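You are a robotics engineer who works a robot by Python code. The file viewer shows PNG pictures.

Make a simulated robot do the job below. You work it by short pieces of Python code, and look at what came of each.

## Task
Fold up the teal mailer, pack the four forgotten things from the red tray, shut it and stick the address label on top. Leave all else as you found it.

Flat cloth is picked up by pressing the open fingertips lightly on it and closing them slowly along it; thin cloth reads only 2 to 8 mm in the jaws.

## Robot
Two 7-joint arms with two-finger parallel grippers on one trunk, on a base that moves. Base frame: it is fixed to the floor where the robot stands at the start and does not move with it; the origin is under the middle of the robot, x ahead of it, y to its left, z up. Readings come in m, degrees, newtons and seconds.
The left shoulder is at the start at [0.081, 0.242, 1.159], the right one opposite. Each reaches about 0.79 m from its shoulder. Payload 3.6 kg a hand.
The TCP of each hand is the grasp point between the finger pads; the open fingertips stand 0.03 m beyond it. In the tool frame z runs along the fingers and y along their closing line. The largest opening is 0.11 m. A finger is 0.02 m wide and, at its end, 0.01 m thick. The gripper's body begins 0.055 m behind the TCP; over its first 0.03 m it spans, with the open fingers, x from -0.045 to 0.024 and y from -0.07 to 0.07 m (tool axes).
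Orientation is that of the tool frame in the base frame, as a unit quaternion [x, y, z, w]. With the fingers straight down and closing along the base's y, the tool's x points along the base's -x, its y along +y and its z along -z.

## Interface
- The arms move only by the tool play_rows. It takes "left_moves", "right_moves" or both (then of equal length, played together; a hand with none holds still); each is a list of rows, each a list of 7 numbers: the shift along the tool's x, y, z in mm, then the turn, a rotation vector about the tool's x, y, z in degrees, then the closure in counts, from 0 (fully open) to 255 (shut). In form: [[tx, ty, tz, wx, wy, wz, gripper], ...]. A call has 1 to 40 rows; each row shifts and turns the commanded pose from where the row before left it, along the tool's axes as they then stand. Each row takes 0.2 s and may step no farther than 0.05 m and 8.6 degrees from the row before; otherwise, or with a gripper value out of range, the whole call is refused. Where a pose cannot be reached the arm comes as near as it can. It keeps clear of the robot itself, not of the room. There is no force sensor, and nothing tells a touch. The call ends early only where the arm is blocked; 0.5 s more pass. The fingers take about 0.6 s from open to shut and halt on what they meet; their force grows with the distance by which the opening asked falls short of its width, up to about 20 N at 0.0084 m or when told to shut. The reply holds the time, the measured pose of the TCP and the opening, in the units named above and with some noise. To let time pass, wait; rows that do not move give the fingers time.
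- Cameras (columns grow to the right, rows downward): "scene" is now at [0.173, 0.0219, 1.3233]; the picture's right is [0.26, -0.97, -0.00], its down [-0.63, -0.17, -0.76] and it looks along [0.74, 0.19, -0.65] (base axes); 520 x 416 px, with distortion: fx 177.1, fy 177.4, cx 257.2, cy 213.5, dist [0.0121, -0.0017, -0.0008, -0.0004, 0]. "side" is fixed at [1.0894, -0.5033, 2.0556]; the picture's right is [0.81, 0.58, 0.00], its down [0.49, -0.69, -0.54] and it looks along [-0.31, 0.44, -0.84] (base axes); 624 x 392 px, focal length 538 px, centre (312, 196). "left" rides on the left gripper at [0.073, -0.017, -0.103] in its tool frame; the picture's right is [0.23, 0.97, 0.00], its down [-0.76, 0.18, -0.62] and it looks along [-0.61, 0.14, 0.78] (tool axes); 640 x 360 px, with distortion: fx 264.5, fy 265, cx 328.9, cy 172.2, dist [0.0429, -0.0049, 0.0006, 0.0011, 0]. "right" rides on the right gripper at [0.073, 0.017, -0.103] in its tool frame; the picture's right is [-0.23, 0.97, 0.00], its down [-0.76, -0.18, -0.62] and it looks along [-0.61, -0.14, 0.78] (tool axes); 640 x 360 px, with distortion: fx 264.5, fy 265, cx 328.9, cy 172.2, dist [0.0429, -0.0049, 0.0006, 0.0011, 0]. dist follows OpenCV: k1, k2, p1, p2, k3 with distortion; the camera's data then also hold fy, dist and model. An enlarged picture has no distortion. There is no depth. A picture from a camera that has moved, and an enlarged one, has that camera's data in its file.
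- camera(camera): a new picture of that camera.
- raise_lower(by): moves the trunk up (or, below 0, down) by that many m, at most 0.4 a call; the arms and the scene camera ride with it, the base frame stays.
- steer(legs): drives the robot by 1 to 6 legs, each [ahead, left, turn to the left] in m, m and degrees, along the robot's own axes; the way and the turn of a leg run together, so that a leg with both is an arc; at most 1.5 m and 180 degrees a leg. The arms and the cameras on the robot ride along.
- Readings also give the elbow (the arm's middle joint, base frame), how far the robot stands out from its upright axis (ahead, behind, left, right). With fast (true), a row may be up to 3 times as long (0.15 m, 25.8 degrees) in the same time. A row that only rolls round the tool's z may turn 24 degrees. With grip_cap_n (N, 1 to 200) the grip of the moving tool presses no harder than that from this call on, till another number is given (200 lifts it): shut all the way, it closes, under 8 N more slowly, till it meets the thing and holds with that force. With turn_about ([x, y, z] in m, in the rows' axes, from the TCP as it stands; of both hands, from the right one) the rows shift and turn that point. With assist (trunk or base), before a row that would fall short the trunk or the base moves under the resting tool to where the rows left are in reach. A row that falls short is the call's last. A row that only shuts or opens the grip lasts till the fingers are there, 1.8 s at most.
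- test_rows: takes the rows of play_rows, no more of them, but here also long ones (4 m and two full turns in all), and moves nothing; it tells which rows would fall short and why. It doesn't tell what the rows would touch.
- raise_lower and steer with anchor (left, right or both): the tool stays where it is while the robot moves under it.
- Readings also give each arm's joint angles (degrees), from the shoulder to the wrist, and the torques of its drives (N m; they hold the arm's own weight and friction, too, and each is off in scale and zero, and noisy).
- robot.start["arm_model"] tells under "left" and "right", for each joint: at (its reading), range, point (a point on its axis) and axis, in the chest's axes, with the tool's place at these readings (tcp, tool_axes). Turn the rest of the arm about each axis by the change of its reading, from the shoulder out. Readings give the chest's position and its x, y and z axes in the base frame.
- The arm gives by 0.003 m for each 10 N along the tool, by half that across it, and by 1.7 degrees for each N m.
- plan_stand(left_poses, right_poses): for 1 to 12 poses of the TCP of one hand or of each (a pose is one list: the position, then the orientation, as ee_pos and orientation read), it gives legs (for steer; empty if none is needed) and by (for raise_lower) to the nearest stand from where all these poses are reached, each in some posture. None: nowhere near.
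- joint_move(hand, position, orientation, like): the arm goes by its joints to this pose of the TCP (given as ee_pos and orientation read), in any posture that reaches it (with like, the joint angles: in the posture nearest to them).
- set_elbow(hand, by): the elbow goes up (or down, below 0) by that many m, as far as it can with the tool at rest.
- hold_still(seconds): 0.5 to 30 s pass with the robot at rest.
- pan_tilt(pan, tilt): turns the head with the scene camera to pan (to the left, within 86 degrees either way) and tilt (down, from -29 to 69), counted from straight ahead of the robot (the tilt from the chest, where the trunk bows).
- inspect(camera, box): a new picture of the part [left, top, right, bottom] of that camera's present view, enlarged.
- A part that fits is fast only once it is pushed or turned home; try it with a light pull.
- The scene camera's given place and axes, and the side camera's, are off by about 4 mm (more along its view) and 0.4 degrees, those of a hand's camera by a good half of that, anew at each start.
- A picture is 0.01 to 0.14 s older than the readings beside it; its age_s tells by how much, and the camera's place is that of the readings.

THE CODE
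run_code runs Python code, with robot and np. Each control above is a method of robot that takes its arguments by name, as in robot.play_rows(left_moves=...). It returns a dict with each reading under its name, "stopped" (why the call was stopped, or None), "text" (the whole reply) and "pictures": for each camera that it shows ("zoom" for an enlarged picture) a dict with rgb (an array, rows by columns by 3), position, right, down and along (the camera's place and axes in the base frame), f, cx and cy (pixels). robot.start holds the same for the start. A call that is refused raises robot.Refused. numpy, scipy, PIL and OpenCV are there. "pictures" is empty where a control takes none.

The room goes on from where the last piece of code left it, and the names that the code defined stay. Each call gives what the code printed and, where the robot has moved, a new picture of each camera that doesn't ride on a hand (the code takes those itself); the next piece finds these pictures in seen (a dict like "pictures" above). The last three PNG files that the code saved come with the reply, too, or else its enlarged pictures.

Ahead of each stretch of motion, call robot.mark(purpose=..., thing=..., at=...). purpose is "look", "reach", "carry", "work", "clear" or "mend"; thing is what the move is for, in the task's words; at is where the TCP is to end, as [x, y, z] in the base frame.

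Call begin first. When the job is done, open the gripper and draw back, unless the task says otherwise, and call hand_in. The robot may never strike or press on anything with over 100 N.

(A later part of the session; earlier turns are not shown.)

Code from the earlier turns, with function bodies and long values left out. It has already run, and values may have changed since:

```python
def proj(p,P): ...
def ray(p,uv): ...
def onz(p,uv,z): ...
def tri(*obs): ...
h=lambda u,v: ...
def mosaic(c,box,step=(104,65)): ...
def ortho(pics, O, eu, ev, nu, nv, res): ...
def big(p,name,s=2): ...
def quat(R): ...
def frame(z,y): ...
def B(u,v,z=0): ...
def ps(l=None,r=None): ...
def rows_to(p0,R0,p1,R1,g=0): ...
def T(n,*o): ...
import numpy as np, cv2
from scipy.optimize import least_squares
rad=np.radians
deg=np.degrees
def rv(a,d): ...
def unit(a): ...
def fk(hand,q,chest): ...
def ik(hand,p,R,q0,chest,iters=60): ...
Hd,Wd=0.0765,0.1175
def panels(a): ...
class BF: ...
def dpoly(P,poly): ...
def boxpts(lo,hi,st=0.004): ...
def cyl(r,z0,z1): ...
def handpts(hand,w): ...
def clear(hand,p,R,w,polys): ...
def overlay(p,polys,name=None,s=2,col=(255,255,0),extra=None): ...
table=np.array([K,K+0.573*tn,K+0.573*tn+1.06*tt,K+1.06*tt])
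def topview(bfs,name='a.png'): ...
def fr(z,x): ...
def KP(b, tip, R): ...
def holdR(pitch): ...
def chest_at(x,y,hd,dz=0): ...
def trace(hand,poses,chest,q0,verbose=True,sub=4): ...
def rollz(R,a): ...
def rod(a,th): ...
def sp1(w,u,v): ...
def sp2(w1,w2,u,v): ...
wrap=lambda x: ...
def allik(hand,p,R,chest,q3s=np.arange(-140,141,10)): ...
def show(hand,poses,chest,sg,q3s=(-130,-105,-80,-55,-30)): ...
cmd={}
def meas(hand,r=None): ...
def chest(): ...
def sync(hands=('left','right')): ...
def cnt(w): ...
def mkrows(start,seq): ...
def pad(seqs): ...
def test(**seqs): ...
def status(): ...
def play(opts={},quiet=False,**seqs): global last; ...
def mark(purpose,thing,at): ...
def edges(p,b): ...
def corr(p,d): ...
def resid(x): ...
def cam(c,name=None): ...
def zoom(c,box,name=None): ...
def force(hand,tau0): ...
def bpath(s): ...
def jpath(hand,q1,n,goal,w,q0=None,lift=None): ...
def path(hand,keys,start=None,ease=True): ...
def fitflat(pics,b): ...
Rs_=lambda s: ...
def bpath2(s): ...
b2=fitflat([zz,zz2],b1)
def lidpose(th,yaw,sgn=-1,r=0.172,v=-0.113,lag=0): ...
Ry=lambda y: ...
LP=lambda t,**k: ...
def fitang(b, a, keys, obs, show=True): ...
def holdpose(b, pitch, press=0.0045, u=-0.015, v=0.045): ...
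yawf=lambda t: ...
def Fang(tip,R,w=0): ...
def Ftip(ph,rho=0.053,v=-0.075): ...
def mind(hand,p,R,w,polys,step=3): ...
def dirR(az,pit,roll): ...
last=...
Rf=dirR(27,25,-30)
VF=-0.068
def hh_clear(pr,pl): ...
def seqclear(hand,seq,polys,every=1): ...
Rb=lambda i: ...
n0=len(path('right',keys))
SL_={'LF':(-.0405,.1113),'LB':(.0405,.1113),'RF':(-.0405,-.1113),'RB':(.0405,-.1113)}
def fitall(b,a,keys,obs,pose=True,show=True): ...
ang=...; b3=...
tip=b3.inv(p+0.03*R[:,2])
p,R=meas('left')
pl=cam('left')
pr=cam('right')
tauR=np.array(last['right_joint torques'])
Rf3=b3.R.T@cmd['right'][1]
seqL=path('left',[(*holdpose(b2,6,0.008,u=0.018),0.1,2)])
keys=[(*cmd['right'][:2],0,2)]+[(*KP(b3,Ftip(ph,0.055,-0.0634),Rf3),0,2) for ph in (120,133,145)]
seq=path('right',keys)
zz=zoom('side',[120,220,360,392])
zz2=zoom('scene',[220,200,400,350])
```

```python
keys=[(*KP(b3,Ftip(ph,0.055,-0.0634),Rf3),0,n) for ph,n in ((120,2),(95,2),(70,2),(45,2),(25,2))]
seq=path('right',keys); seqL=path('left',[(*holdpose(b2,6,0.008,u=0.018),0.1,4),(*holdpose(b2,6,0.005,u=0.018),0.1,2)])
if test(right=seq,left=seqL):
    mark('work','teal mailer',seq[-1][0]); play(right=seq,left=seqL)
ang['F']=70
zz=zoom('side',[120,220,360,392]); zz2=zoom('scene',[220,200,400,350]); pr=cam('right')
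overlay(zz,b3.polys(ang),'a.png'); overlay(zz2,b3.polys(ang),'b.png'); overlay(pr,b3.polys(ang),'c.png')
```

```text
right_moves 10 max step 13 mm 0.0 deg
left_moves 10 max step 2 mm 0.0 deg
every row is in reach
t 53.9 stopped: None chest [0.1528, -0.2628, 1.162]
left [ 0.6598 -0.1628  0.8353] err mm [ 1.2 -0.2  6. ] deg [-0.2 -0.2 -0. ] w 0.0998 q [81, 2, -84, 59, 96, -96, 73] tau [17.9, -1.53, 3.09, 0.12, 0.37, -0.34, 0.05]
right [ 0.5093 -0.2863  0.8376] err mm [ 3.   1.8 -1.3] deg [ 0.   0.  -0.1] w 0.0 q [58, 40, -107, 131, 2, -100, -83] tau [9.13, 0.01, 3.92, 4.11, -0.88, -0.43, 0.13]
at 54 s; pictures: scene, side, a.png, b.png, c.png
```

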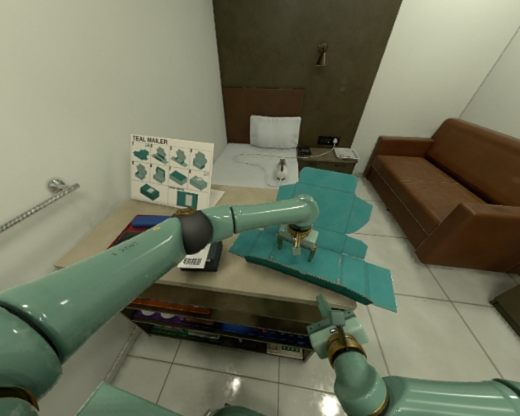

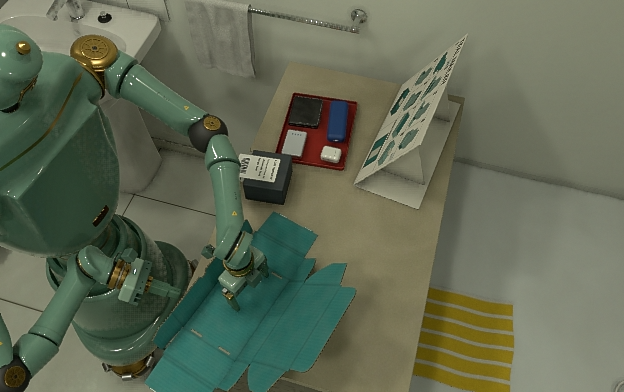

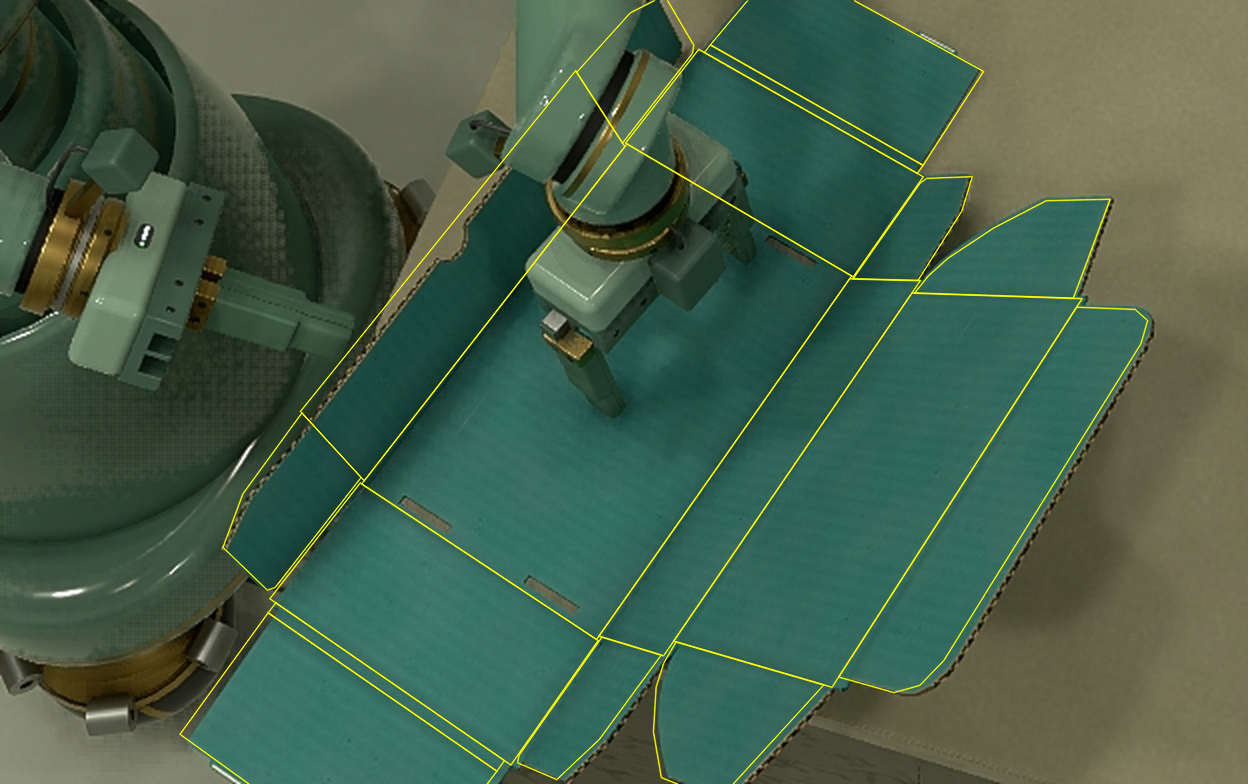

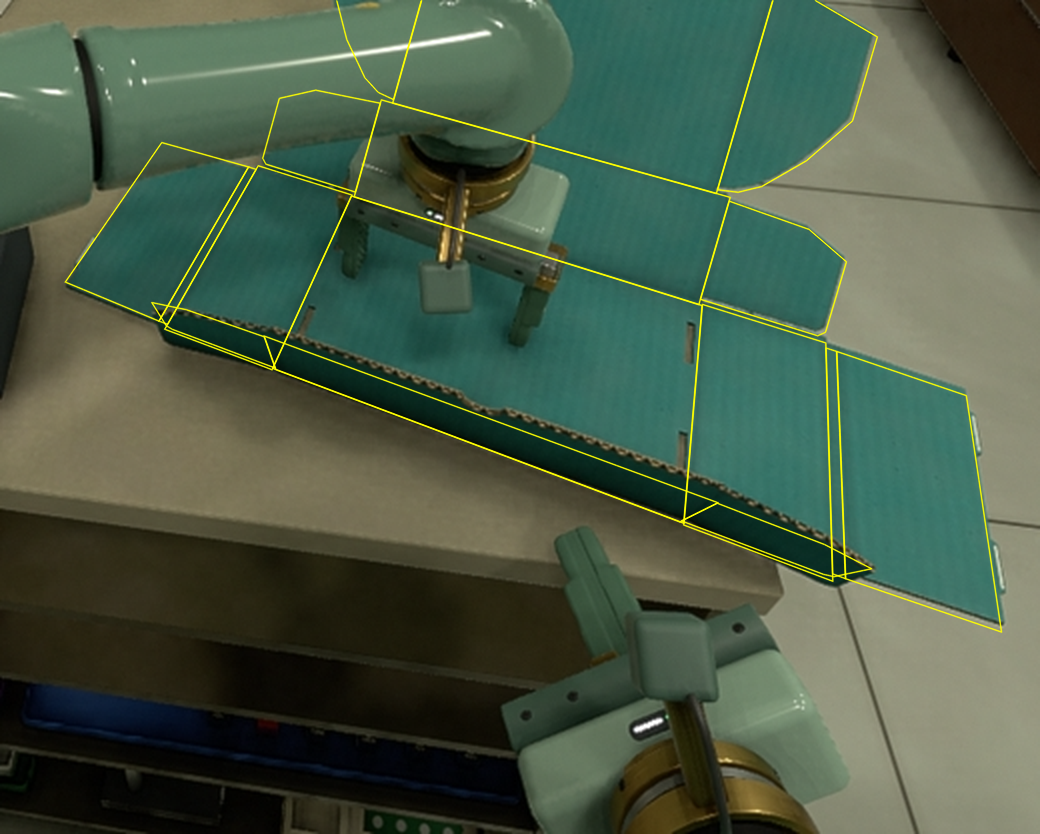

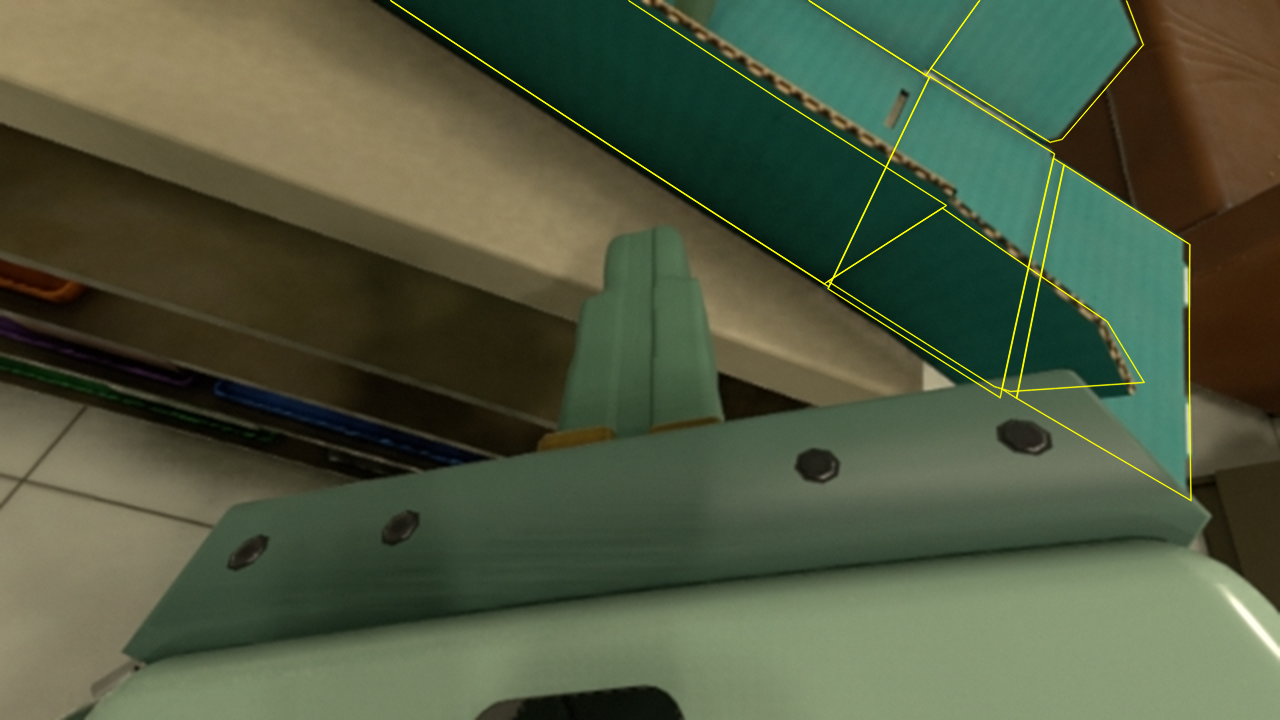

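```python
b3,ang=fitall(b3,{**ang,'eFR':-4,'eFL':-4},['F','B','eFR'],[(zz,'slot','RF',h(426,514)),(zz,'slot','RB',h(552,594)),(zz,'IL',2,h(982,73)),(zz2,'IR',3,h(1002,622)),(zz2,'IR',2,h(967,389)),(zz2,'IL',3,h(65,283)),(zz2,'slot','RB',h(690,343)),(zz2,'slot','RF',h(682,452)),(zz,'dL',5,h(1111,199)),(zz2,'dR',5,h(872,37)),(pr,'F',3,h(955,190)),(pr,'eFR',3,h(1133,393)),(zz,'F',3,h(316,418))])
def earframe(which,a):
    s=1 if which[2]=='L' else -1; f=-1 if which[1]=='F' else 1; th=rad(a[which[1]])
    return np.array([f*Hd,s*0.1155,-0.001]),np.array([f*np.cos(th),0,np.sin(th)]),np.array([0,s,0.]),np.array([-f*np.sin(th),0,np.cos(th)])
def eartip(which,a,psi,hh,rho):
    O,w,o,nI=earframe(which,a); return O+hh*w+rho*(np.cos(rad(psi))*o+np.sin(rad(psi))*nI)
def earang(which,a,tip,R,w_=0,hand='right'):
    O,w,o,nI=earframe(which,a); f,_=handpts(hand,w_); P=(f-[0,0,0.03])@R.T+tip-O; x=P@o; y=P@nI; hh=P@w; r=np.hypot(x,y); m=(r<0.072)&(hh<0.068)&(hh>0.003)
    if not m.any(): return 0,0,0
    an=deg(np.arctan2(y[m],x[m])); an[an<-90]+=360; an=an+deg(0.0012/r[m]); i=an.argmax(); return an[i],r[m][i],hh[m][i]
def dirX(az,pit,xh):
    z=np.array([np.cos(rad(az))*np.cos(rad(pit)),np.sin(rad(az))*np.cos(rad(pit)),-np.sin(rad(pit))]); return fr(z,xh)
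Rc=b3.R.T@cmd['right'][1]; print(Rc.round(2))
def carry(R,az,pit,roll=0):
    # least turn of R that points the fingers along az,pit; then a roll
    z=dirR(az,pit,0)[:,2]; ax=np.cross(R[:,2],z); s=np.linalg.norm(ax)
    return (rv(ax,deg(np.arctan2(s,R[:,2]@z))) if s>1e-9 else np.eye(3))@R@rv([0,0,1],roll)
planF=[(-35,.026,.05,30,38,10),(-5,.025,.048,36,47,8),(25,.024,.047,45,52,8),(55,.023,.047,56,55,8),(85,.022,.047,68,57,8),(112,.022,.048,80,58,8),(138,.022,.05,90,60,5),(160,.022,.052,96,61,3),(174,.022,.053,98,61,0)]
keysF=[]; R=Rc; pL=cmd['left']
for psi,hh,rho,az,pit,ro in planF:
    R=carry(R,az,pit,ro); t=eartip('eFR',ang,psi,hh,rho); be=earang('eFR',ang,t,R); k=KP(b3,t,R); keysF.append((*k,0,2))
    P={k_:v for k_,v in b3.polys({**ang,'eFR':min(max(be[0],0),180)}).items()}
    print(psi,t.round(3),np.round(be,3),clear('right',*k,0,P),'hands %.0f'%(1e3*hh_clear((*k,0),pL)),R[:,0].round(2))
seq=path('right',[(*keysF[0][:3],4)]+keysF[1:]); test(right=seq)
```

```text
[ 0.6557 -0.2056  3.7346] {'F': 72.4, 'B': 48.9, 'eFR': -7.5} res mm [ 0.9 -0.2  0.4  0.3  1.4 -1.1 -0.3  1.  -1.7  0.   0.9 -0.7 -1.5 -0.6
 -2.5  2.3  1.6 -0.5  1.4 -2.8  1.7 -0.8  1.2  0.8 -4.1  0.1]
[[ 0.15  0.52  0.84]
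 [ 0.6  -0.72  0.34]
 [ 0.78  0.45 -0.42]]
-35 [-0.112 -0.156  0.015] [-19.066   0.046   0.032] fing eFR:16 SR:33 F:41 | body eFR:64 F:89 IR:92 hands 160 [0.38 0.53 0.76]
-5 [-0.088 -0.163  0.022] [11.629  0.052  0.028] fing eFR:1 SR:18 brR:25 | body eFR:54 F:70 IR:79 hands 150 [0.55 0.48 0.68]
25 [-0.065 -0.158  0.028] [3.8803e+01 3.8000e-02 3.1000e-02] fing eFR:1 SR:21 brR:28 | body eFR:52 F:58 IR:73 hands 135 [0.68 0.41 0.6 ]
55 [-0.047 -0.142  0.033] [7.1915e+01 4.6000e-02 3.0000e-02] fing eFR:1 SR:25 F:33 | body eFR:53 F:53 IR:72 hands 114 [0.79 0.34 0.51]
85 [-0.039 -0.12   0.034] [9.8517e+01 5.4000e-02 2.8000e-02] fing eFR:1 SR:26 base:29 | body F:49 eFR:50 IR:70 hands 87 [0.88 0.27 0.38]
112 [-0.041 -0.098  0.033] [1.27596e+02 4.10000e-02 2.80000e-02] fing eFR:1 base:26 SR:28 | body F:42 eFR:43 IR:68 hands 64 [0.95 0.21 0.23]
138 [-0.051 -0.078  0.03 ] [1.534e+02 5.000e-02 2.900e-02] fing eFR:1 F:23 base:24 | body F:34 eFR:36 SR:69 hands 41 [0.98 0.19 0.11]
160 [-0.066 -0.067  0.025] [1.72863e+02 5.60000e-02 3.00000e-02] fing eFR:1 F:8 base:20 | body F:26 eFR:28 SR:67 hands 30 [0.99 0.17 0.03]
174 [-0.078 -0.063  0.022] [1.86765e+02 4.30000e-02 2.00000e-02] fing F:0 eFR:0 base:17 | body F:21 eFR:22 SR:64 hands 33 [0.98 0.17 0.02]
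right_moves 20 max step 31 mm 6.6 deg
every row is in reach
at 54 s; pictures: scene, side
```

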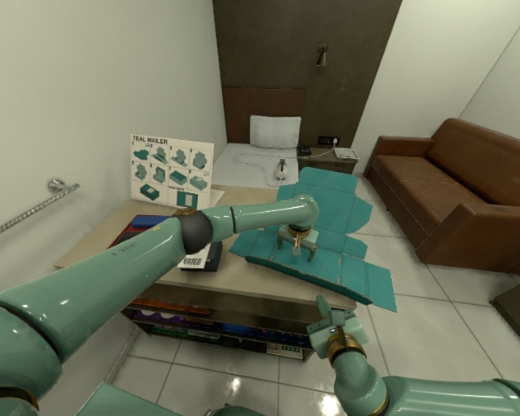

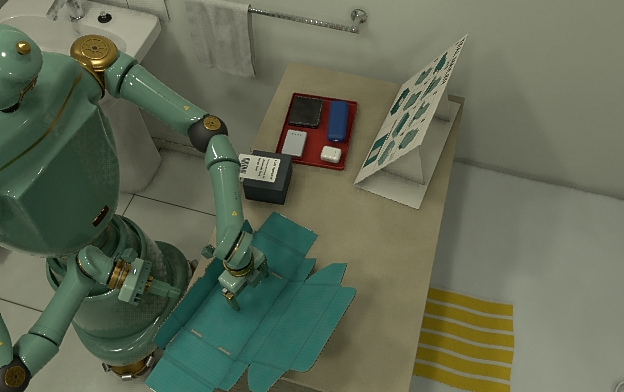

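```python
tauR=np.array(last['right_joint torques'])
seq=path('right',[(*keysF[0][:3],4)]+keysF[1:7])
mark('work','teal mailer',seq[-1][0]); play(right=seq)
ang['eFR']=150
zz=zoom('side',[120,240,300,392]); zz2=zoom('scene',[280,230,400,330]); pr=cam('right')
overlay(zz,b3.polys(ang),'a.png'); overlay(zz2,b3.polys(ang),'b.png'); overlay(pr,b3.polys(ang),'c.png')
```

```text
t 57.5 stopped: None chest [0.1527, -0.2628, 1.1622]
left [ 0.6597 -0.1627  0.8352] err mm [ 1.1 -0.1  5.9] deg [-0.1 -0.2 -0. ] w 0.0998 q [81, 2, -84, 59, 96, -96, 73] tau [17.86, -1.51, 3.24, 0.17, 0.14, -0.16, -0.02]
right [ 0.6126 -0.3003  0.8601] err mm [1.9 1.8 1. ] deg [ 0.1 -0.1 -0.4] w 0.0 q [101, 42, -117, 100, 116, -44, -126] tau [14.62, -0.8, 6.53, 0.57, 0.06, 0.42, 0.09]
at 57 s; pictures: scene, side, a.png, b.png, c.png
```

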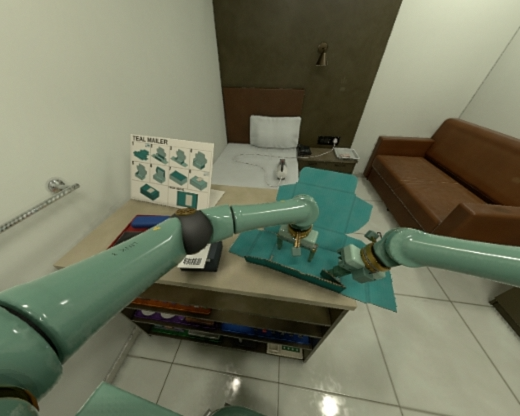

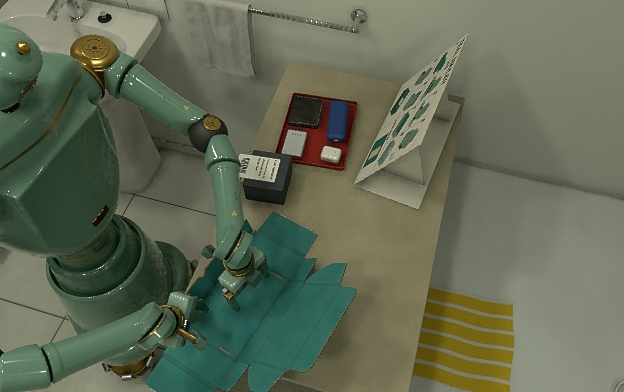

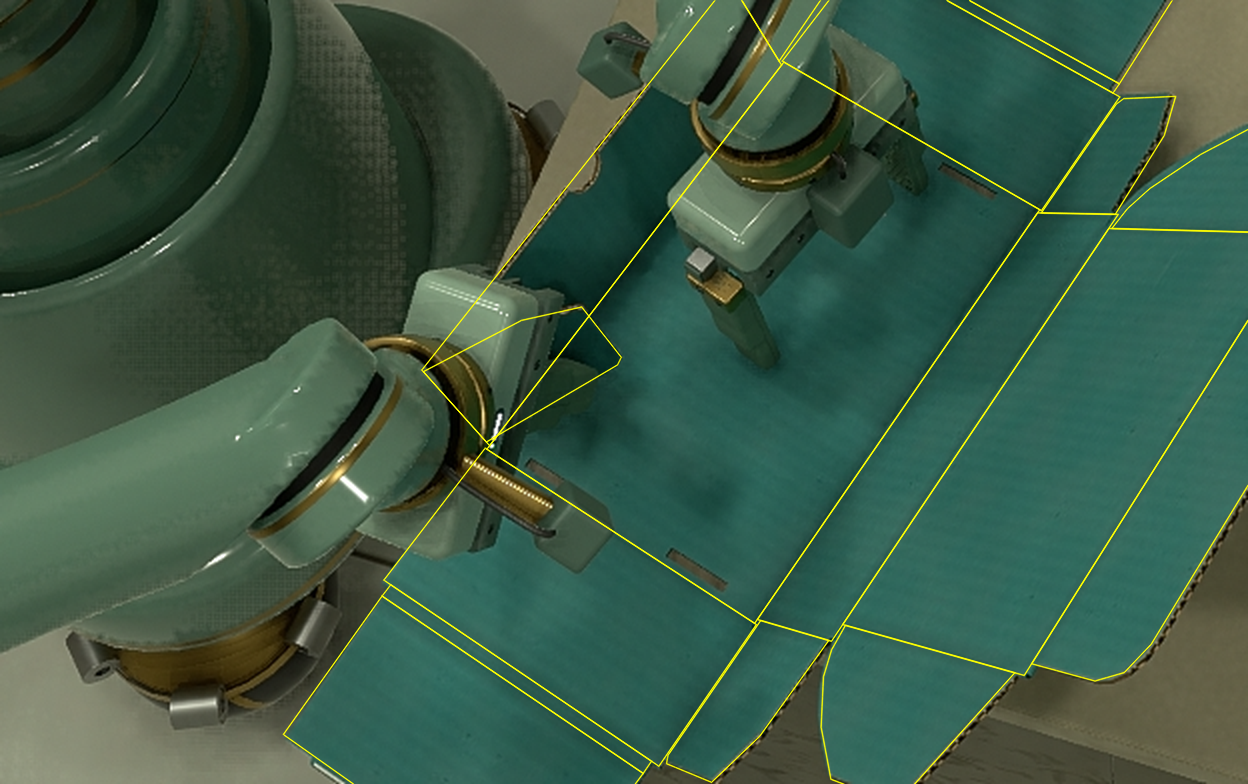

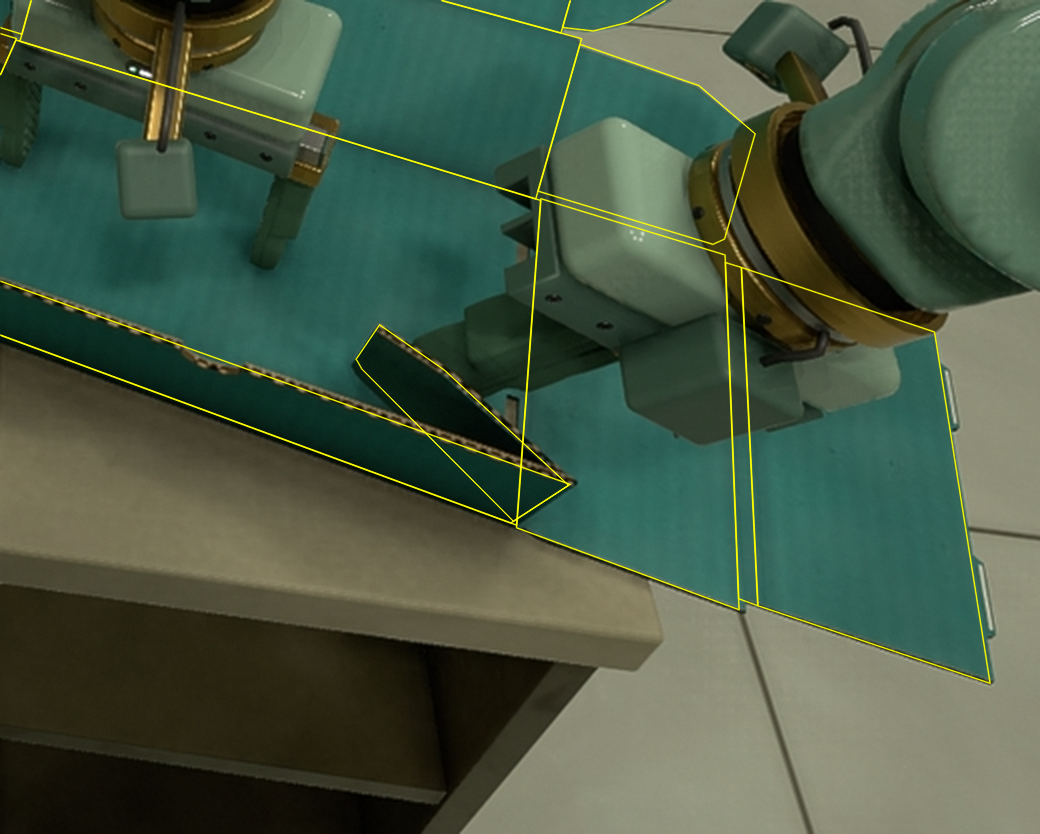

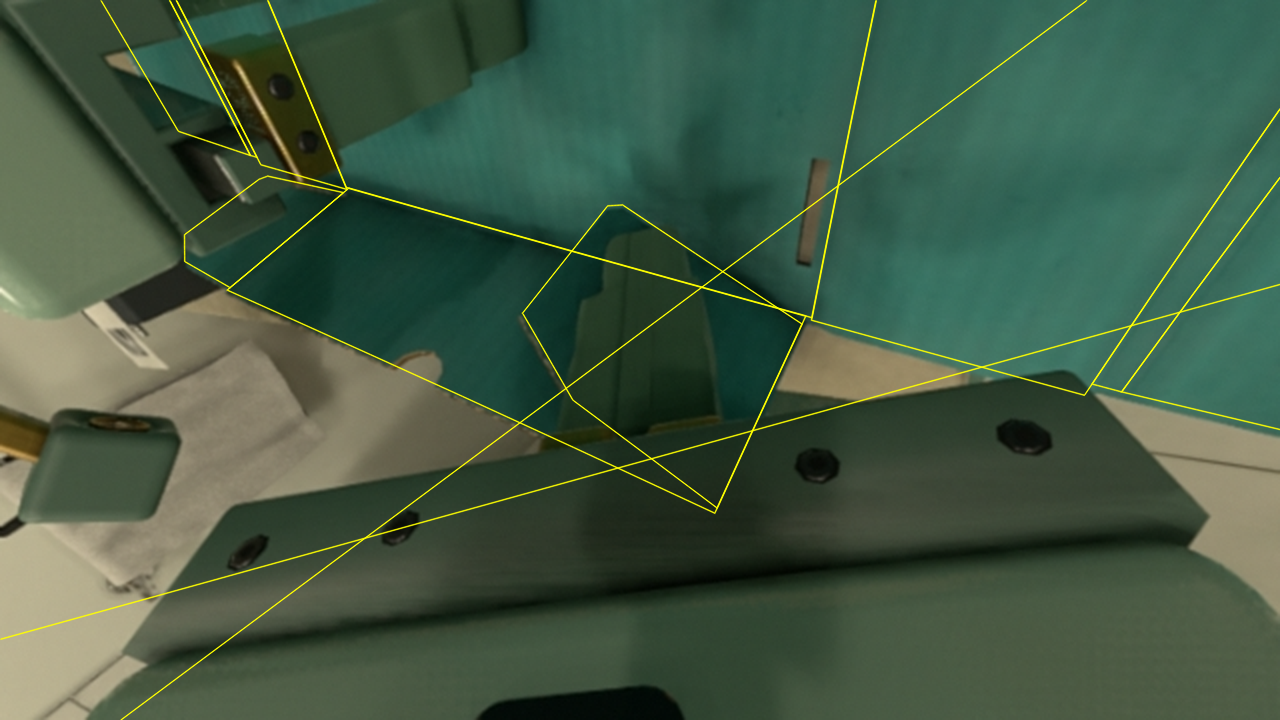

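```python
RF=[b3.R.T@k[1] for k in keysF]
k1=(*KP(b3,eartip('eFR',ang,156,.022,.052),RF[7]),0,2); k2=(*KP(b3,eartip('eFR',ang,169,.022,.053),RF[7]),0,2)
play(right=path('right',[k1,k2]))
ang['eFR']=178
zz2=zoom('scene',[280,230,400,330]); overlay(zz2,b3.polys(ang),'a.png')
```

```text
t 58.7 stopped: None chest [0.1516, -0.2621, 1.1642]
left [ 0.6596 -0.1627  0.8352] err mm [ 1.  -0.1  5.9] deg [ 0.1 -0.1 -0.1] w 0.0998 q [81, 2, -84, 58, 96, -96, 73] tau [18.19, -0.94, 3.1, 0.28, 0.31, -0.17, 0.12]
right [ 0.591  -0.2886  0.8522] err mm [ 2.  -0.5 -0.1] deg [ 0.1  0.  -0.1] w 0.0 q [101, 39, -119, 101, 116, -43, -121] tau [13.89, -2.2, 5.79, 0.55, 0.26, 0.28, 0.05]
at 59 s; pictures: scene, side, a.png
```

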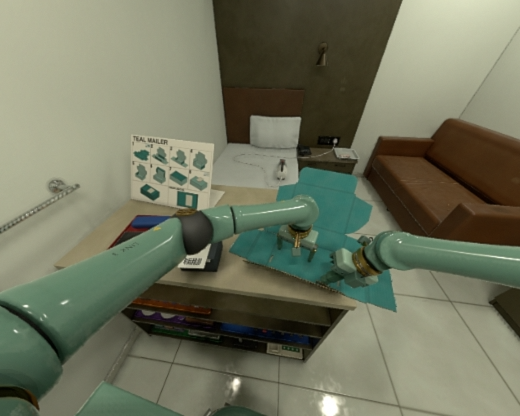

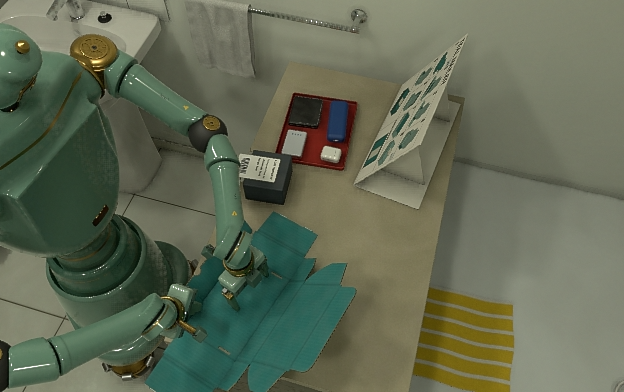

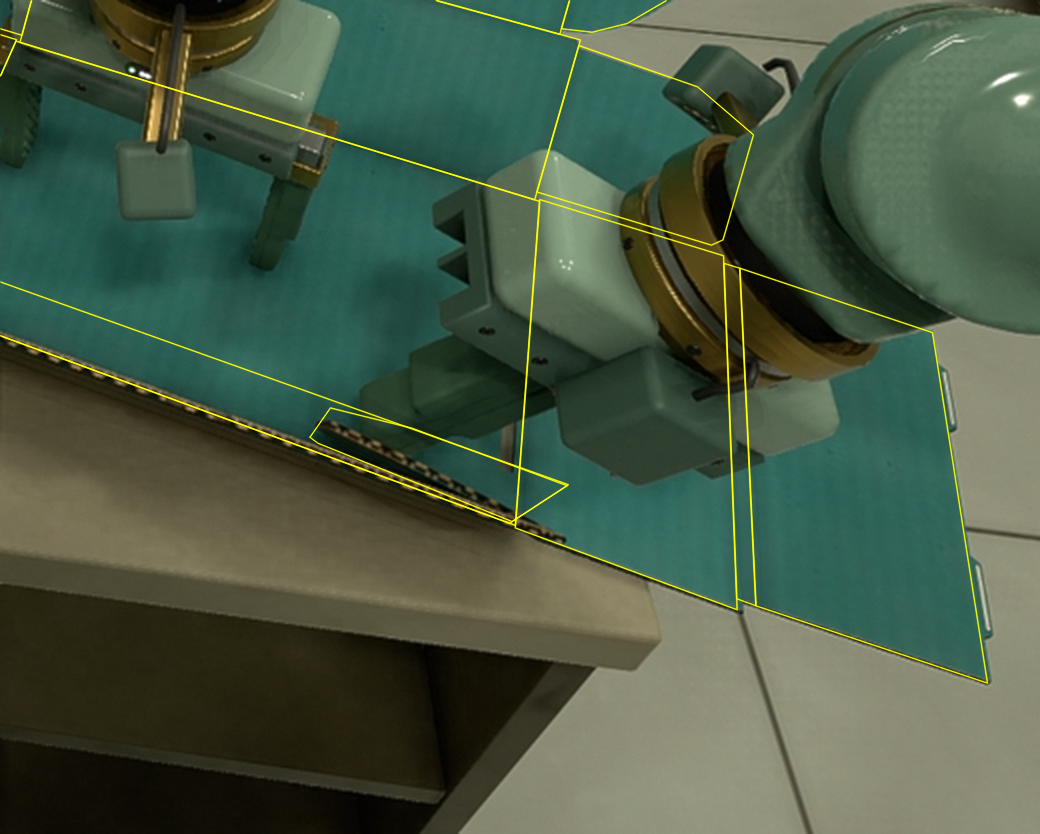

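```python
keys=[(*KP(b3,eartip('eFR',ang,psi,hh,rho),RF[6]),0,2) for psi,hh,rho in((140,.022,.052),(108,.022,.054),(75,.022,.058),(50,.026,.075))]
seq=path('right',keys); mark('clear','teal mailer',seq[-1][0]); play(right=seq)
ang['eFR']=90
zz=zoom('side',[120,240,300,392]); zz2=zoom('scene',[280,230,400,330]); pr=cam('right')
overlay(zz,b3.polys(ang),'a.png'); overlay(zz2,b3.polys(ang),'b.png'); overlay(pr,b3.polys(ang),'c.png')
```

```text
t 60.8 stopped: None chest [0.1532, -0.2636, 1.162]
left [ 0.6596 -0.1627  0.8352] err mm [ 1.  -0.1  5.9] deg [-0.  -0.2 -0.1] w 0.0998 q [81, 2, -84, 59, 96, -96, 73] tau [18.2, -1.35, 3.3, 0.23, 0.27, -0.18, 0.07]
right [ 0.6389 -0.3848  0.8702] err mm [1.  1.1 0.1] deg [ 0.2  0.3 -0.3] w 0.0 q [100, 54, -113, 97, 127, -53, -140] tau [14.55, -1.18, 6.94, -0.56, 0.2, 0.38, 0.17]
at 61 s; pictures: scene, side, a.png, b.png, c.png
```

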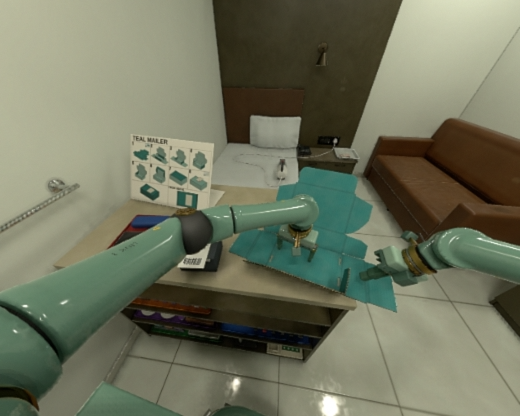

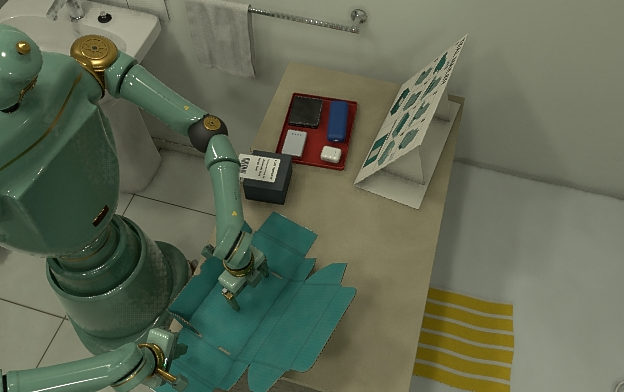

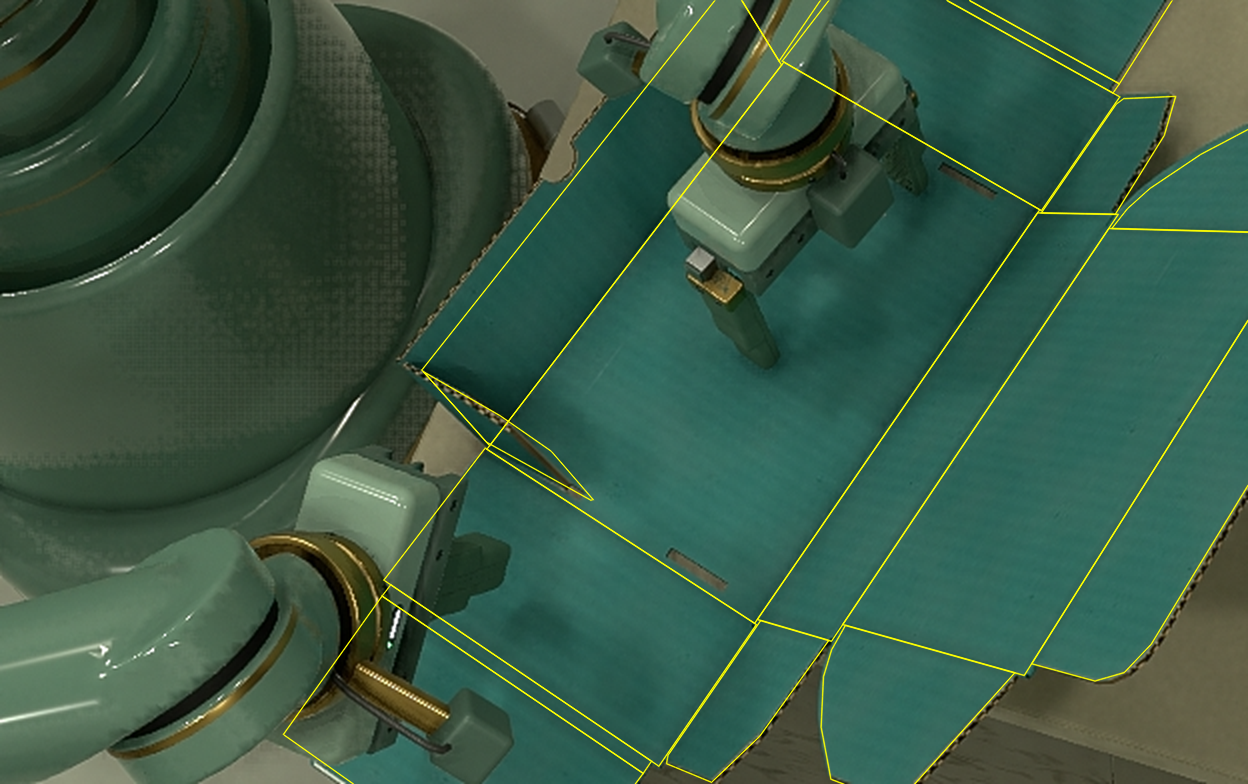

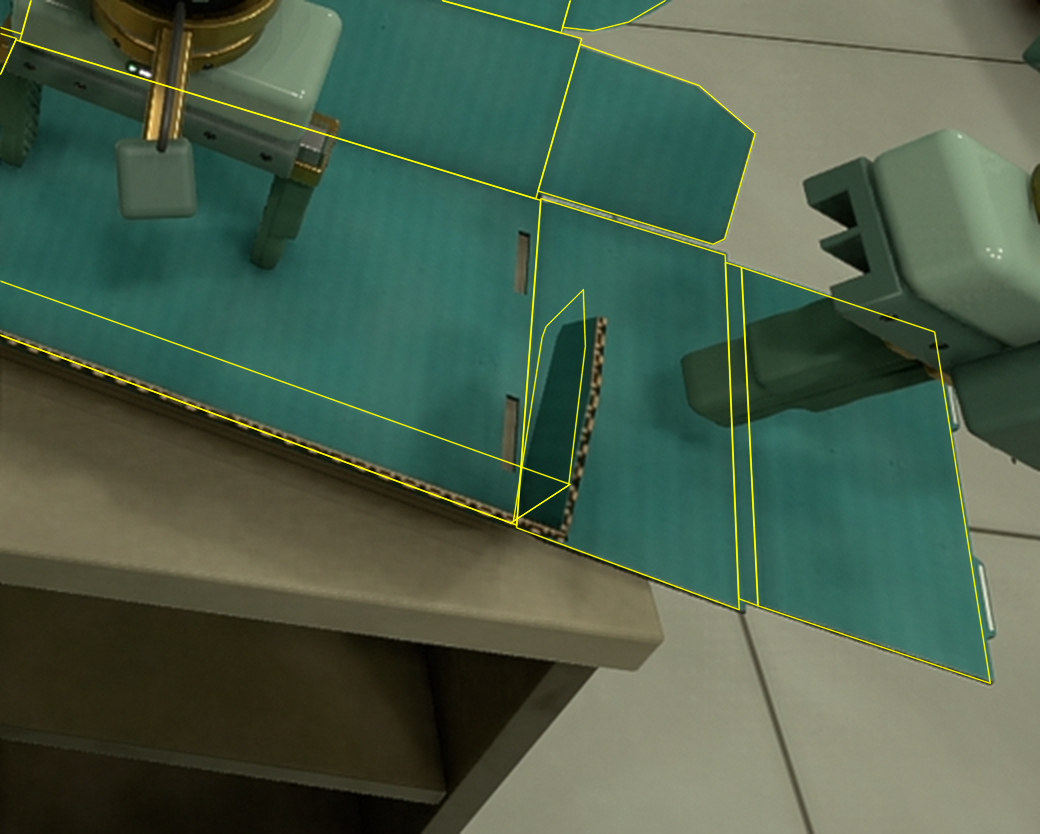

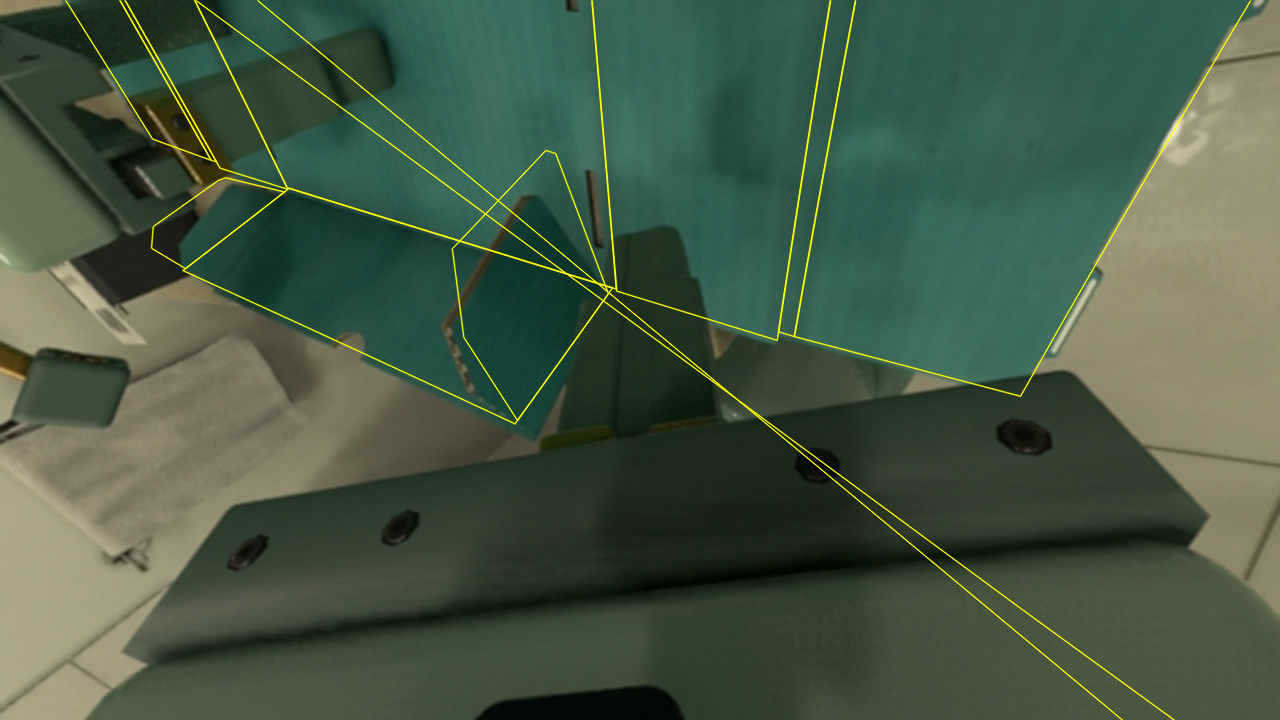

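```python
_,ang=fitall(b3,{**ang,'F':55},['F','eFR'],[(zz2,'eFR',3,h(602,318)),(zz2,'F',3,h(566,539)),(zz,'F',3,h(402,360)),(pr,'eFR',3,h(446,328)),(pr,'eFR',2,h(526,196)),(pr,'F',3,h(535,438))],pose=False)
```

```text
[ 0.6557 -0.2056  3.7346] {'F': 58.7, 'eFR': 87.9} res mm [-0.8  0.4 -2.3 -0.  -1.6 -0.7  1.2 -1.  -0.2  0.1 -0.2  0.7]
at 61 s; pictures: none, as the robot has not moved
```

```python
def eard(which,a,wa,wb,wc):
    O,w,o,nI=earframe(which,a); return unit(-o*wa-nI*wb-w*wc)
def point(R,z,roll=0):
    z=unit(z); ax=np.cross(R[:,2],z); s=np.linalg.norm(ax)
    return (rv(ax,deg(np.arctan2(s,R[:,2]@z))) if s>1e-9 else np.eye(3))@R@rv([0,0,1],roll)
Rc=b3.R.T@cmd['right'][1]
planB=[(-48,.036,.047,1,.42,.35),(-15,.033,.047,1,.42,.37),(20,.03,.047,1,.42,.42),(55,.028,.047,1,.44,.47),(88,.026,.047,1,.48,.52),(118,.025,.048,.95,.54,.55),(143,.025,.05,.88,.6,.55),(162,.025,.052,.85,.62,.55)]
ch3=chest_at(0.175,-0.245,11.7)
for ro in(-45,-20,0):
    print('roll',ro); R=point(Rc,eard('eBR',ang,1,.42,.35),ro)
    for psi,hh,rho,wa,wb,wc in planB:
        R=point(R,eard('eBR',ang,wa,wb,wc)); t=eartip('eBR',ang,psi,hh,rho); be=earang('eBR',ang,t,R); k=KP(b3,t,R)
        P={**b3.polys({**ang,'eBR':min(max(be[0],0),180)}),'t':table}
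        print(psi,t.round(3),np.round(be,3),clear('right',*k,0,P),'hands %.0f'%(1e3*hh_clear((*k,0),pL)),[q[3:].round().astype(int).tolist() for q,el in allik('right',*k,ch3,[-105])])
```

```text
roll -45
-48 [ 0.126 -0.147  0.003] [1.971 0.071 0.058] fing eBR:3 SR:32 B:35 | body IR:19 eBR:30 brR:41 hands 162 [[60, -174, -61, 114], [60, -27, 61, -99]]
-15 [ 0.107 -0.161  0.016] [15.011  0.071  0.05 ] fing eBR:2 SR:20 brR:31 | body IR:24 eBR:46 brR:60 hands 160 [[68, -177, -59, 115], [68, -29, 59, -96]]
20 [ 0.084 -0.16   0.032] [36.873  0.045  0.037] fing eBR:2 SR:23 brR:32 | body IR:34 eBR:55 brR:70 hands 148 [[77, 176, -56, 120], [77, -34, 56, -90]]
55 [ 0.066 -0.142  0.045] [6.9472e+01 5.2000e-02 3.5000e-02] fing eBR:1 SR:34 B:39 | body IR:50 eBR:66 dR:67 hands 122 [[86, 167, -51, 127], [86, -39, 51, -80]]
88 [ 0.058 -0.117  0.049] [9.7581e+01 5.7000e-02 3.2000e-02] fing eBR:1 B:37 SR:38 | body dR:47 IR:59 brR:62 hands 95 [[91, 159, -46, 134], [91, -45, 46, -69]]
118 [ 0.061 -0.093  0.046] [1.27164e+02 4.20000e-02 3.60000e-02] fing eBR:1 B:32 base:35 | body dR:29 eFR:51 SR:61 hands 77 [[93, 147, -41, 144], [93, -54, 41, -57]]
143 [ 0.07  -0.076  0.038] [1.53716e+02 4.70000e-02 3.60000e-02] fing eBR:1 B:20 base:28 | body dR:16 eFR:43 lid:47 hands 71 [[93, 136, -37, 154], [93, -63, 37, -45]]
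162 [ 0.081 -0.066  0.028] [1.72625e+02 5.10000e-02 3.60000e-02] fing eBR:1 B:7 base:20 | body dR:4 lid:33 B:36 hands 64 [[91, 133, -36, 157], [91, -66, 36, -42]]
roll -20
-48 [ 0.126 -0.147  0.003] [1.197 0.072 0.049] fing eBR:1 SR:36 t:37 | body IR:21 eBR:30 brR:41 hands 159 [[60, -174, -61, 139], [60, -27, 61, -74]]
-15 [ 0.107 -0.161  0.016] [14.486  0.07   0.036] fing eBR:1 SR:24 brR:33 | body IR:20 eBR:46 brR:60 hands 158 [[68, -177, -59, 140], [68, -29, 59, -71]]
20 [ 0.084 -0.16   0.032] [35.036  0.072  0.039] fing eBR:2 SR:21 brR:30 | body IR:32 eBR:55 brR:70 hands 147 [[77, 176, -56, 145], [77, -34, 56, -65]]
55 [ 0.066 -0.142  0.045] [6.7536e+01 4.8000e-02 3.9000e-02] fing eBR:1 SR:34 B:39 | body IR:35 eBR:64 dR:65 hands 124 [[86, 167, -51, 152], [86, -39, 51, -55]]
88 [ 0.058 -0.117  0.049] [9.8201e+01 5.3000e-02 3.6000e-02] fing eBR:1 B:35 SR:38 | body IR:43 dR:44 brR:53 hands 98 [[91, 159, -46, 159], [91, -45, 46, -44]]
118 [ 0.061 -0.093  0.046] [1.25377e+02 3.70000e-02 3.30000e-02] fing eBR:1 B:30 base:35 | body dR:29 IR:46 brR:47 hands 78 [[93, 147, -41, 169], [93, -54, 41, -32]]
143 [ 0.07  -0.076  0.038] [1.54899e+02 4.20000e-02 3.30000e-02] fing eBR:1 B:18 base:27 | body dR:25 SR:45 brR:46 hands 68 [[93, 136, -37, 179], [93, -63, 37, -20]]
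162 [ 0.081 -0.066  0.028] [1.75512e+02 4.70000e-02 3.30000e-02] fing eBR:1 B:4 base:18 | body dR:14 B:36 eBR:37 hands 66 [[91, 133, -36, -178], [91, -66, 36, -17]]
roll 0
-48 [ 0.126 -0.147  0.003] [2.361 0.07  0.052] fing eBR:1 B:35 t:36 | body IR:18 eBR:30 brR:41 hands 158 [[60, -174, -61, 159], [60, -27, 61, -54]]
-15 [ 0.107 -0.161  0.016] [15.626  0.07   0.044] fing eBR:2 SR:23 brR:29 | body IR:21 eBR:46 brR:60 hands 158 [[68, -177, -59, 160], [68, -29, 59, -51]]
20 [ 0.084 -0.16   0.032] [3.7489e+01 5.0000e-02 2.7000e-02] fing eBR:2 SR:22 brR:30 | body IR:16 eBR:55 brR:70 hands 146 [[77, 176, -56, 165], [77, -34, 56, -45]]
55 [ 0.066 -0.142  0.045] [6.7416e+01 5.6000e-02 2.5000e-02] fing eBR:1 SR:35 B:40 | body IR:33 eBR:64 brR:65 hands 123 [[86, 167, -51, 172], [86, -39, 51, -35]]
88 [ 0.058 -0.117  0.049] [9.7642e+01 4.8000e-02 3.8000e-02] fing eBR:1 B:34 SR:40 | body IR:42 dR:48 brR:52 hands 97 [[91, 159, -46, 179], [91, -45, 46, -24]]
118 [ 0.061 -0.093  0.046] [1.26092e+02 5.20000e-02 3.70000e-02] fing eBR:1 B:29 base:36 | body dR:28 IR:45 brR:45 hands 76 [[93, 147, -41, -171], [93, -54, 41, -12]]
143 [ 0.07  -0.076  0.038] [1.54215e+02 3.90000e-02 2.90000e-02] fing eBR:1 B:17 base:28 | body dR:12 SR:43 brR:43 hands 68 [[93, 136, -37, -161], [93, -63, 37, 0]]
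162 [ 0.081 -0.066  0.028] [1.763e+02 4.400e-02 2.900e-02] fing eBR:1 B:3 base:19 | body dR:0 SR:37 brR:39 hands 63 [[91, 133, -36, -158], [91, -66, 36, 3]]
at 61 s; pictures: none, as the robot has not moved
```

```python
RB0=point(Rc,eard('eBR',ang,1,.42,.35),-25)
tgt=KP(b3,(0.015,-0.235,0.045),RB0)
sols=allik('right',*tgt,chest(),[-105]); print([q.round() for q,e in sols],last['right_joint angles'])
q1=[q for q,e in sols if q[5]>0][0]
def jturn(hand,q1,n,goal,w,via=None):
    # turn as a joint-wise move would, but take the fingertips on a line (bowed by via)
    s1=jpath(hand,q1,n,goal,w); p0,R0,_=cmd[hand]; t0=p0+0.03*R0[:,2]; t1=goal[0]+0.03*goal[1][:,2]; out=[]
    for i,(p,R,w_) in enumerate(s1):
        s=(i+1)/n; s=0.6*s+0.4*s*s*(3-2*s); t=t0+(t1-t0)*s+(0 if via is None else np.array(via)*np.sin(np.pi*s)); out.append((t-0.03*R[:,2],R,w_))
    return out
s1=jturn('right',q1,16,tgt,0,via=[0,0,0.01])
for p,R,w in s1[::2]: print(R[:,2].round(2),R[:,0].round(2))
seqclear('right',s1,b3.polys(ang))
chk=path('right',[(*KP(b3,(0.04,-0.16,0.03),point(RB0,[0.3,1,0.1],-20)),0,6)],start=s1[-1])
test(right=s1); test(right=s1+chk)
```

```text
[array([  83.,   59., -105.,   71., -176.,  -65.,  137.]), array([  83.,   59., -105.,   71.,  -31.,   65.,  -78.])] [100.1, 53.8, -113.2, 97.2, 126.8, -53.0, -140.4]
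[ 0.07  0.5  -0.86] [0.97 0.18 0.18]
[ 0.32  0.5  -0.81] [0.93 0.02 0.38]
[ 0.54  0.52 -0.66] [ 0.81 -0.11  0.57]
[ 0.66  0.59 -0.47] [ 0.67 -0.18  0.72]
[ 0.63  0.71 -0.31] [ 0.59 -0.18  0.78]
[ 0.48  0.84 -0.27] [ 0.6  -0.09  0.79]
[ 0.28  0.9  -0.33] [0.67 0.06 0.74]
[ 0.09  0.9  -0.43] [0.74 0.23 0.64]
0:SR.37/eFR.76 1:SR.38/eFR.75 2:SR.39/eFR.73 3:SR.40/eFR.72 4:SR.40/IR.66 5:brR.41/IR.57 6:IR.41/IR.50 7:IR.41/IR.43 8:IR.41/IR.34 9:IR.40/IR.32 10:IR.39/IR.37 11:IR.38/IR.45 12:IR.36/IR.55 13:IR.35/IR.64 14:IR.34/IR.72 15:IR.34/IR.79
right_moves 16 max step 9 mm 7.8 deg
every row is in reach
right_moves 23 max step 16 mm 7.8 deg
every row is in reach
at 61 s; pictures: scene, side
```

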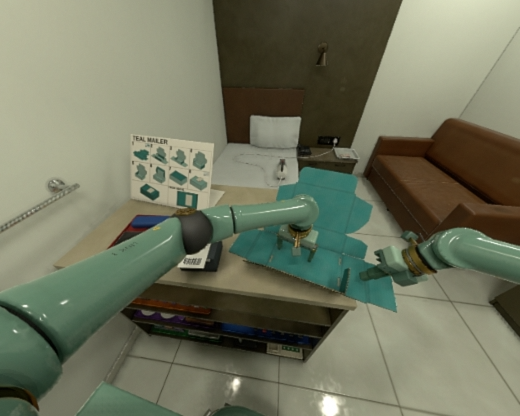

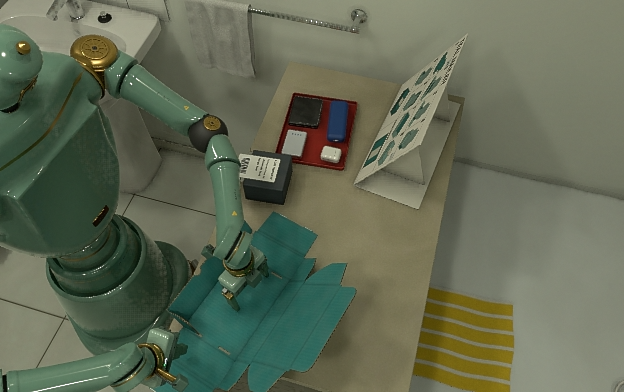

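```python
mark('reach','teal mailer',KP(b3,eartip('eBR',ang,-48,.036,.047),RB0)[0])
if play(right=s1):
    last=robot.steer(legs=[[0.086,0.013,0]],anchor='left'); print(last['text']); sync(['right']); status()
zz=zoom('side',[120,220,360,392]); zz2=zoom('scene',[220,200,420,370])
overlay(zz,b3.polys(ang),'a.png'); overlay(zz2,b3.polys(ang),'b.png')
```

```text
t 64.7 stopped: None chest [0.153, -0.2637, 1.1624]
left [ 0.6592 -0.1626  0.8352] err mm [0.6 0.  5.9] deg [-0.  -0.2 -0.1] w 0.0997 q [81, 2, -84, 59, 96, -96, 73] tau [17.2, -1.14, 3.39, 0.38, 0.17, -0.07, 0.06]
right [ 0.6859 -0.4664  0.8612] err mm [ 0.4 -0.8 -1. ] deg [ 0.2  0.  -0.3] w 0.0 q [44, 52, -39, 71, -80, 82, -62] tau [12.78, 6.61, 5.98, 3.55, 0.82, 0.2, 0.12]
time: 66.9
left_ee_pos: [0.6593, -0.1626, 0.8352]
left_orientation: [0.01, 0.999, -0.001, 0.053]
left_gripper_width: 0.0997
left_joint angles: [80.0, 8.0, -89.2, 83.7, 96.1, -100.2, 94.5]
left_joint torques: [15.85, -0.81, 3.79, 0.06, -0.01, -0.2, -0.17]
left_elbow: [0.4885, 0.0815, 1.0527]
right_ee_pos: [0.7679, -0.4333, 0.8608]
right_orientation: [0.808, 0.289, 0.186, -0.48]
right_gripper_width: 0.0
right_joint angles: [44.5, 52.2, -38.8, 71.1, -80.2, 81.8, -61.7]
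right_joint torques: [12.74, 6.87, 6.38, 2.97, 0.73, 0.31, 0.08]
right_elbow: [0.4845, -0.6652, 1.0015]
trunk travel left (down, up): [-0.275, 0.488]
robot x, y, heading: [0.1738, -0.2453, 11.6]
stands out: [0.611, 0.328, 0.313, 0.551]
chest position: [0.2369, -0.231, 1.1628]
chest axes: [[0.964, 0.2038, -0.1711], [-0.2068, 0.9784, 0.0001], [0.1674, 0.0353, 0.9853]]
head pan, tilt: [14.8, 40.4]
t 66.9 stopped: None chest [0.2369, -0.231, 1.1628]
left [ 0.6593 -0.1626  0.8352] err mm [0.7 0.  5.9] deg [-0.1 -0.1  0.1] w 0.0997 q [80, 8, -89, 84, 96, -100, 94] tau [15.85, -0.81, 3.79, 0.06, -0.01, -0.2, -0.17]
right [ 0.7679 -0.4333  0.8608] err mm [0. 0. 0.] deg [0. 0. 0.] w 0.0 q [44, 52, -39, 71, -80, 82, -62] tau [12.74, 6.87, 6.38, 2.97, 0.73, 0.31, 0.08]
at 67 s; pictures: scene, side, a.png, b.png
```

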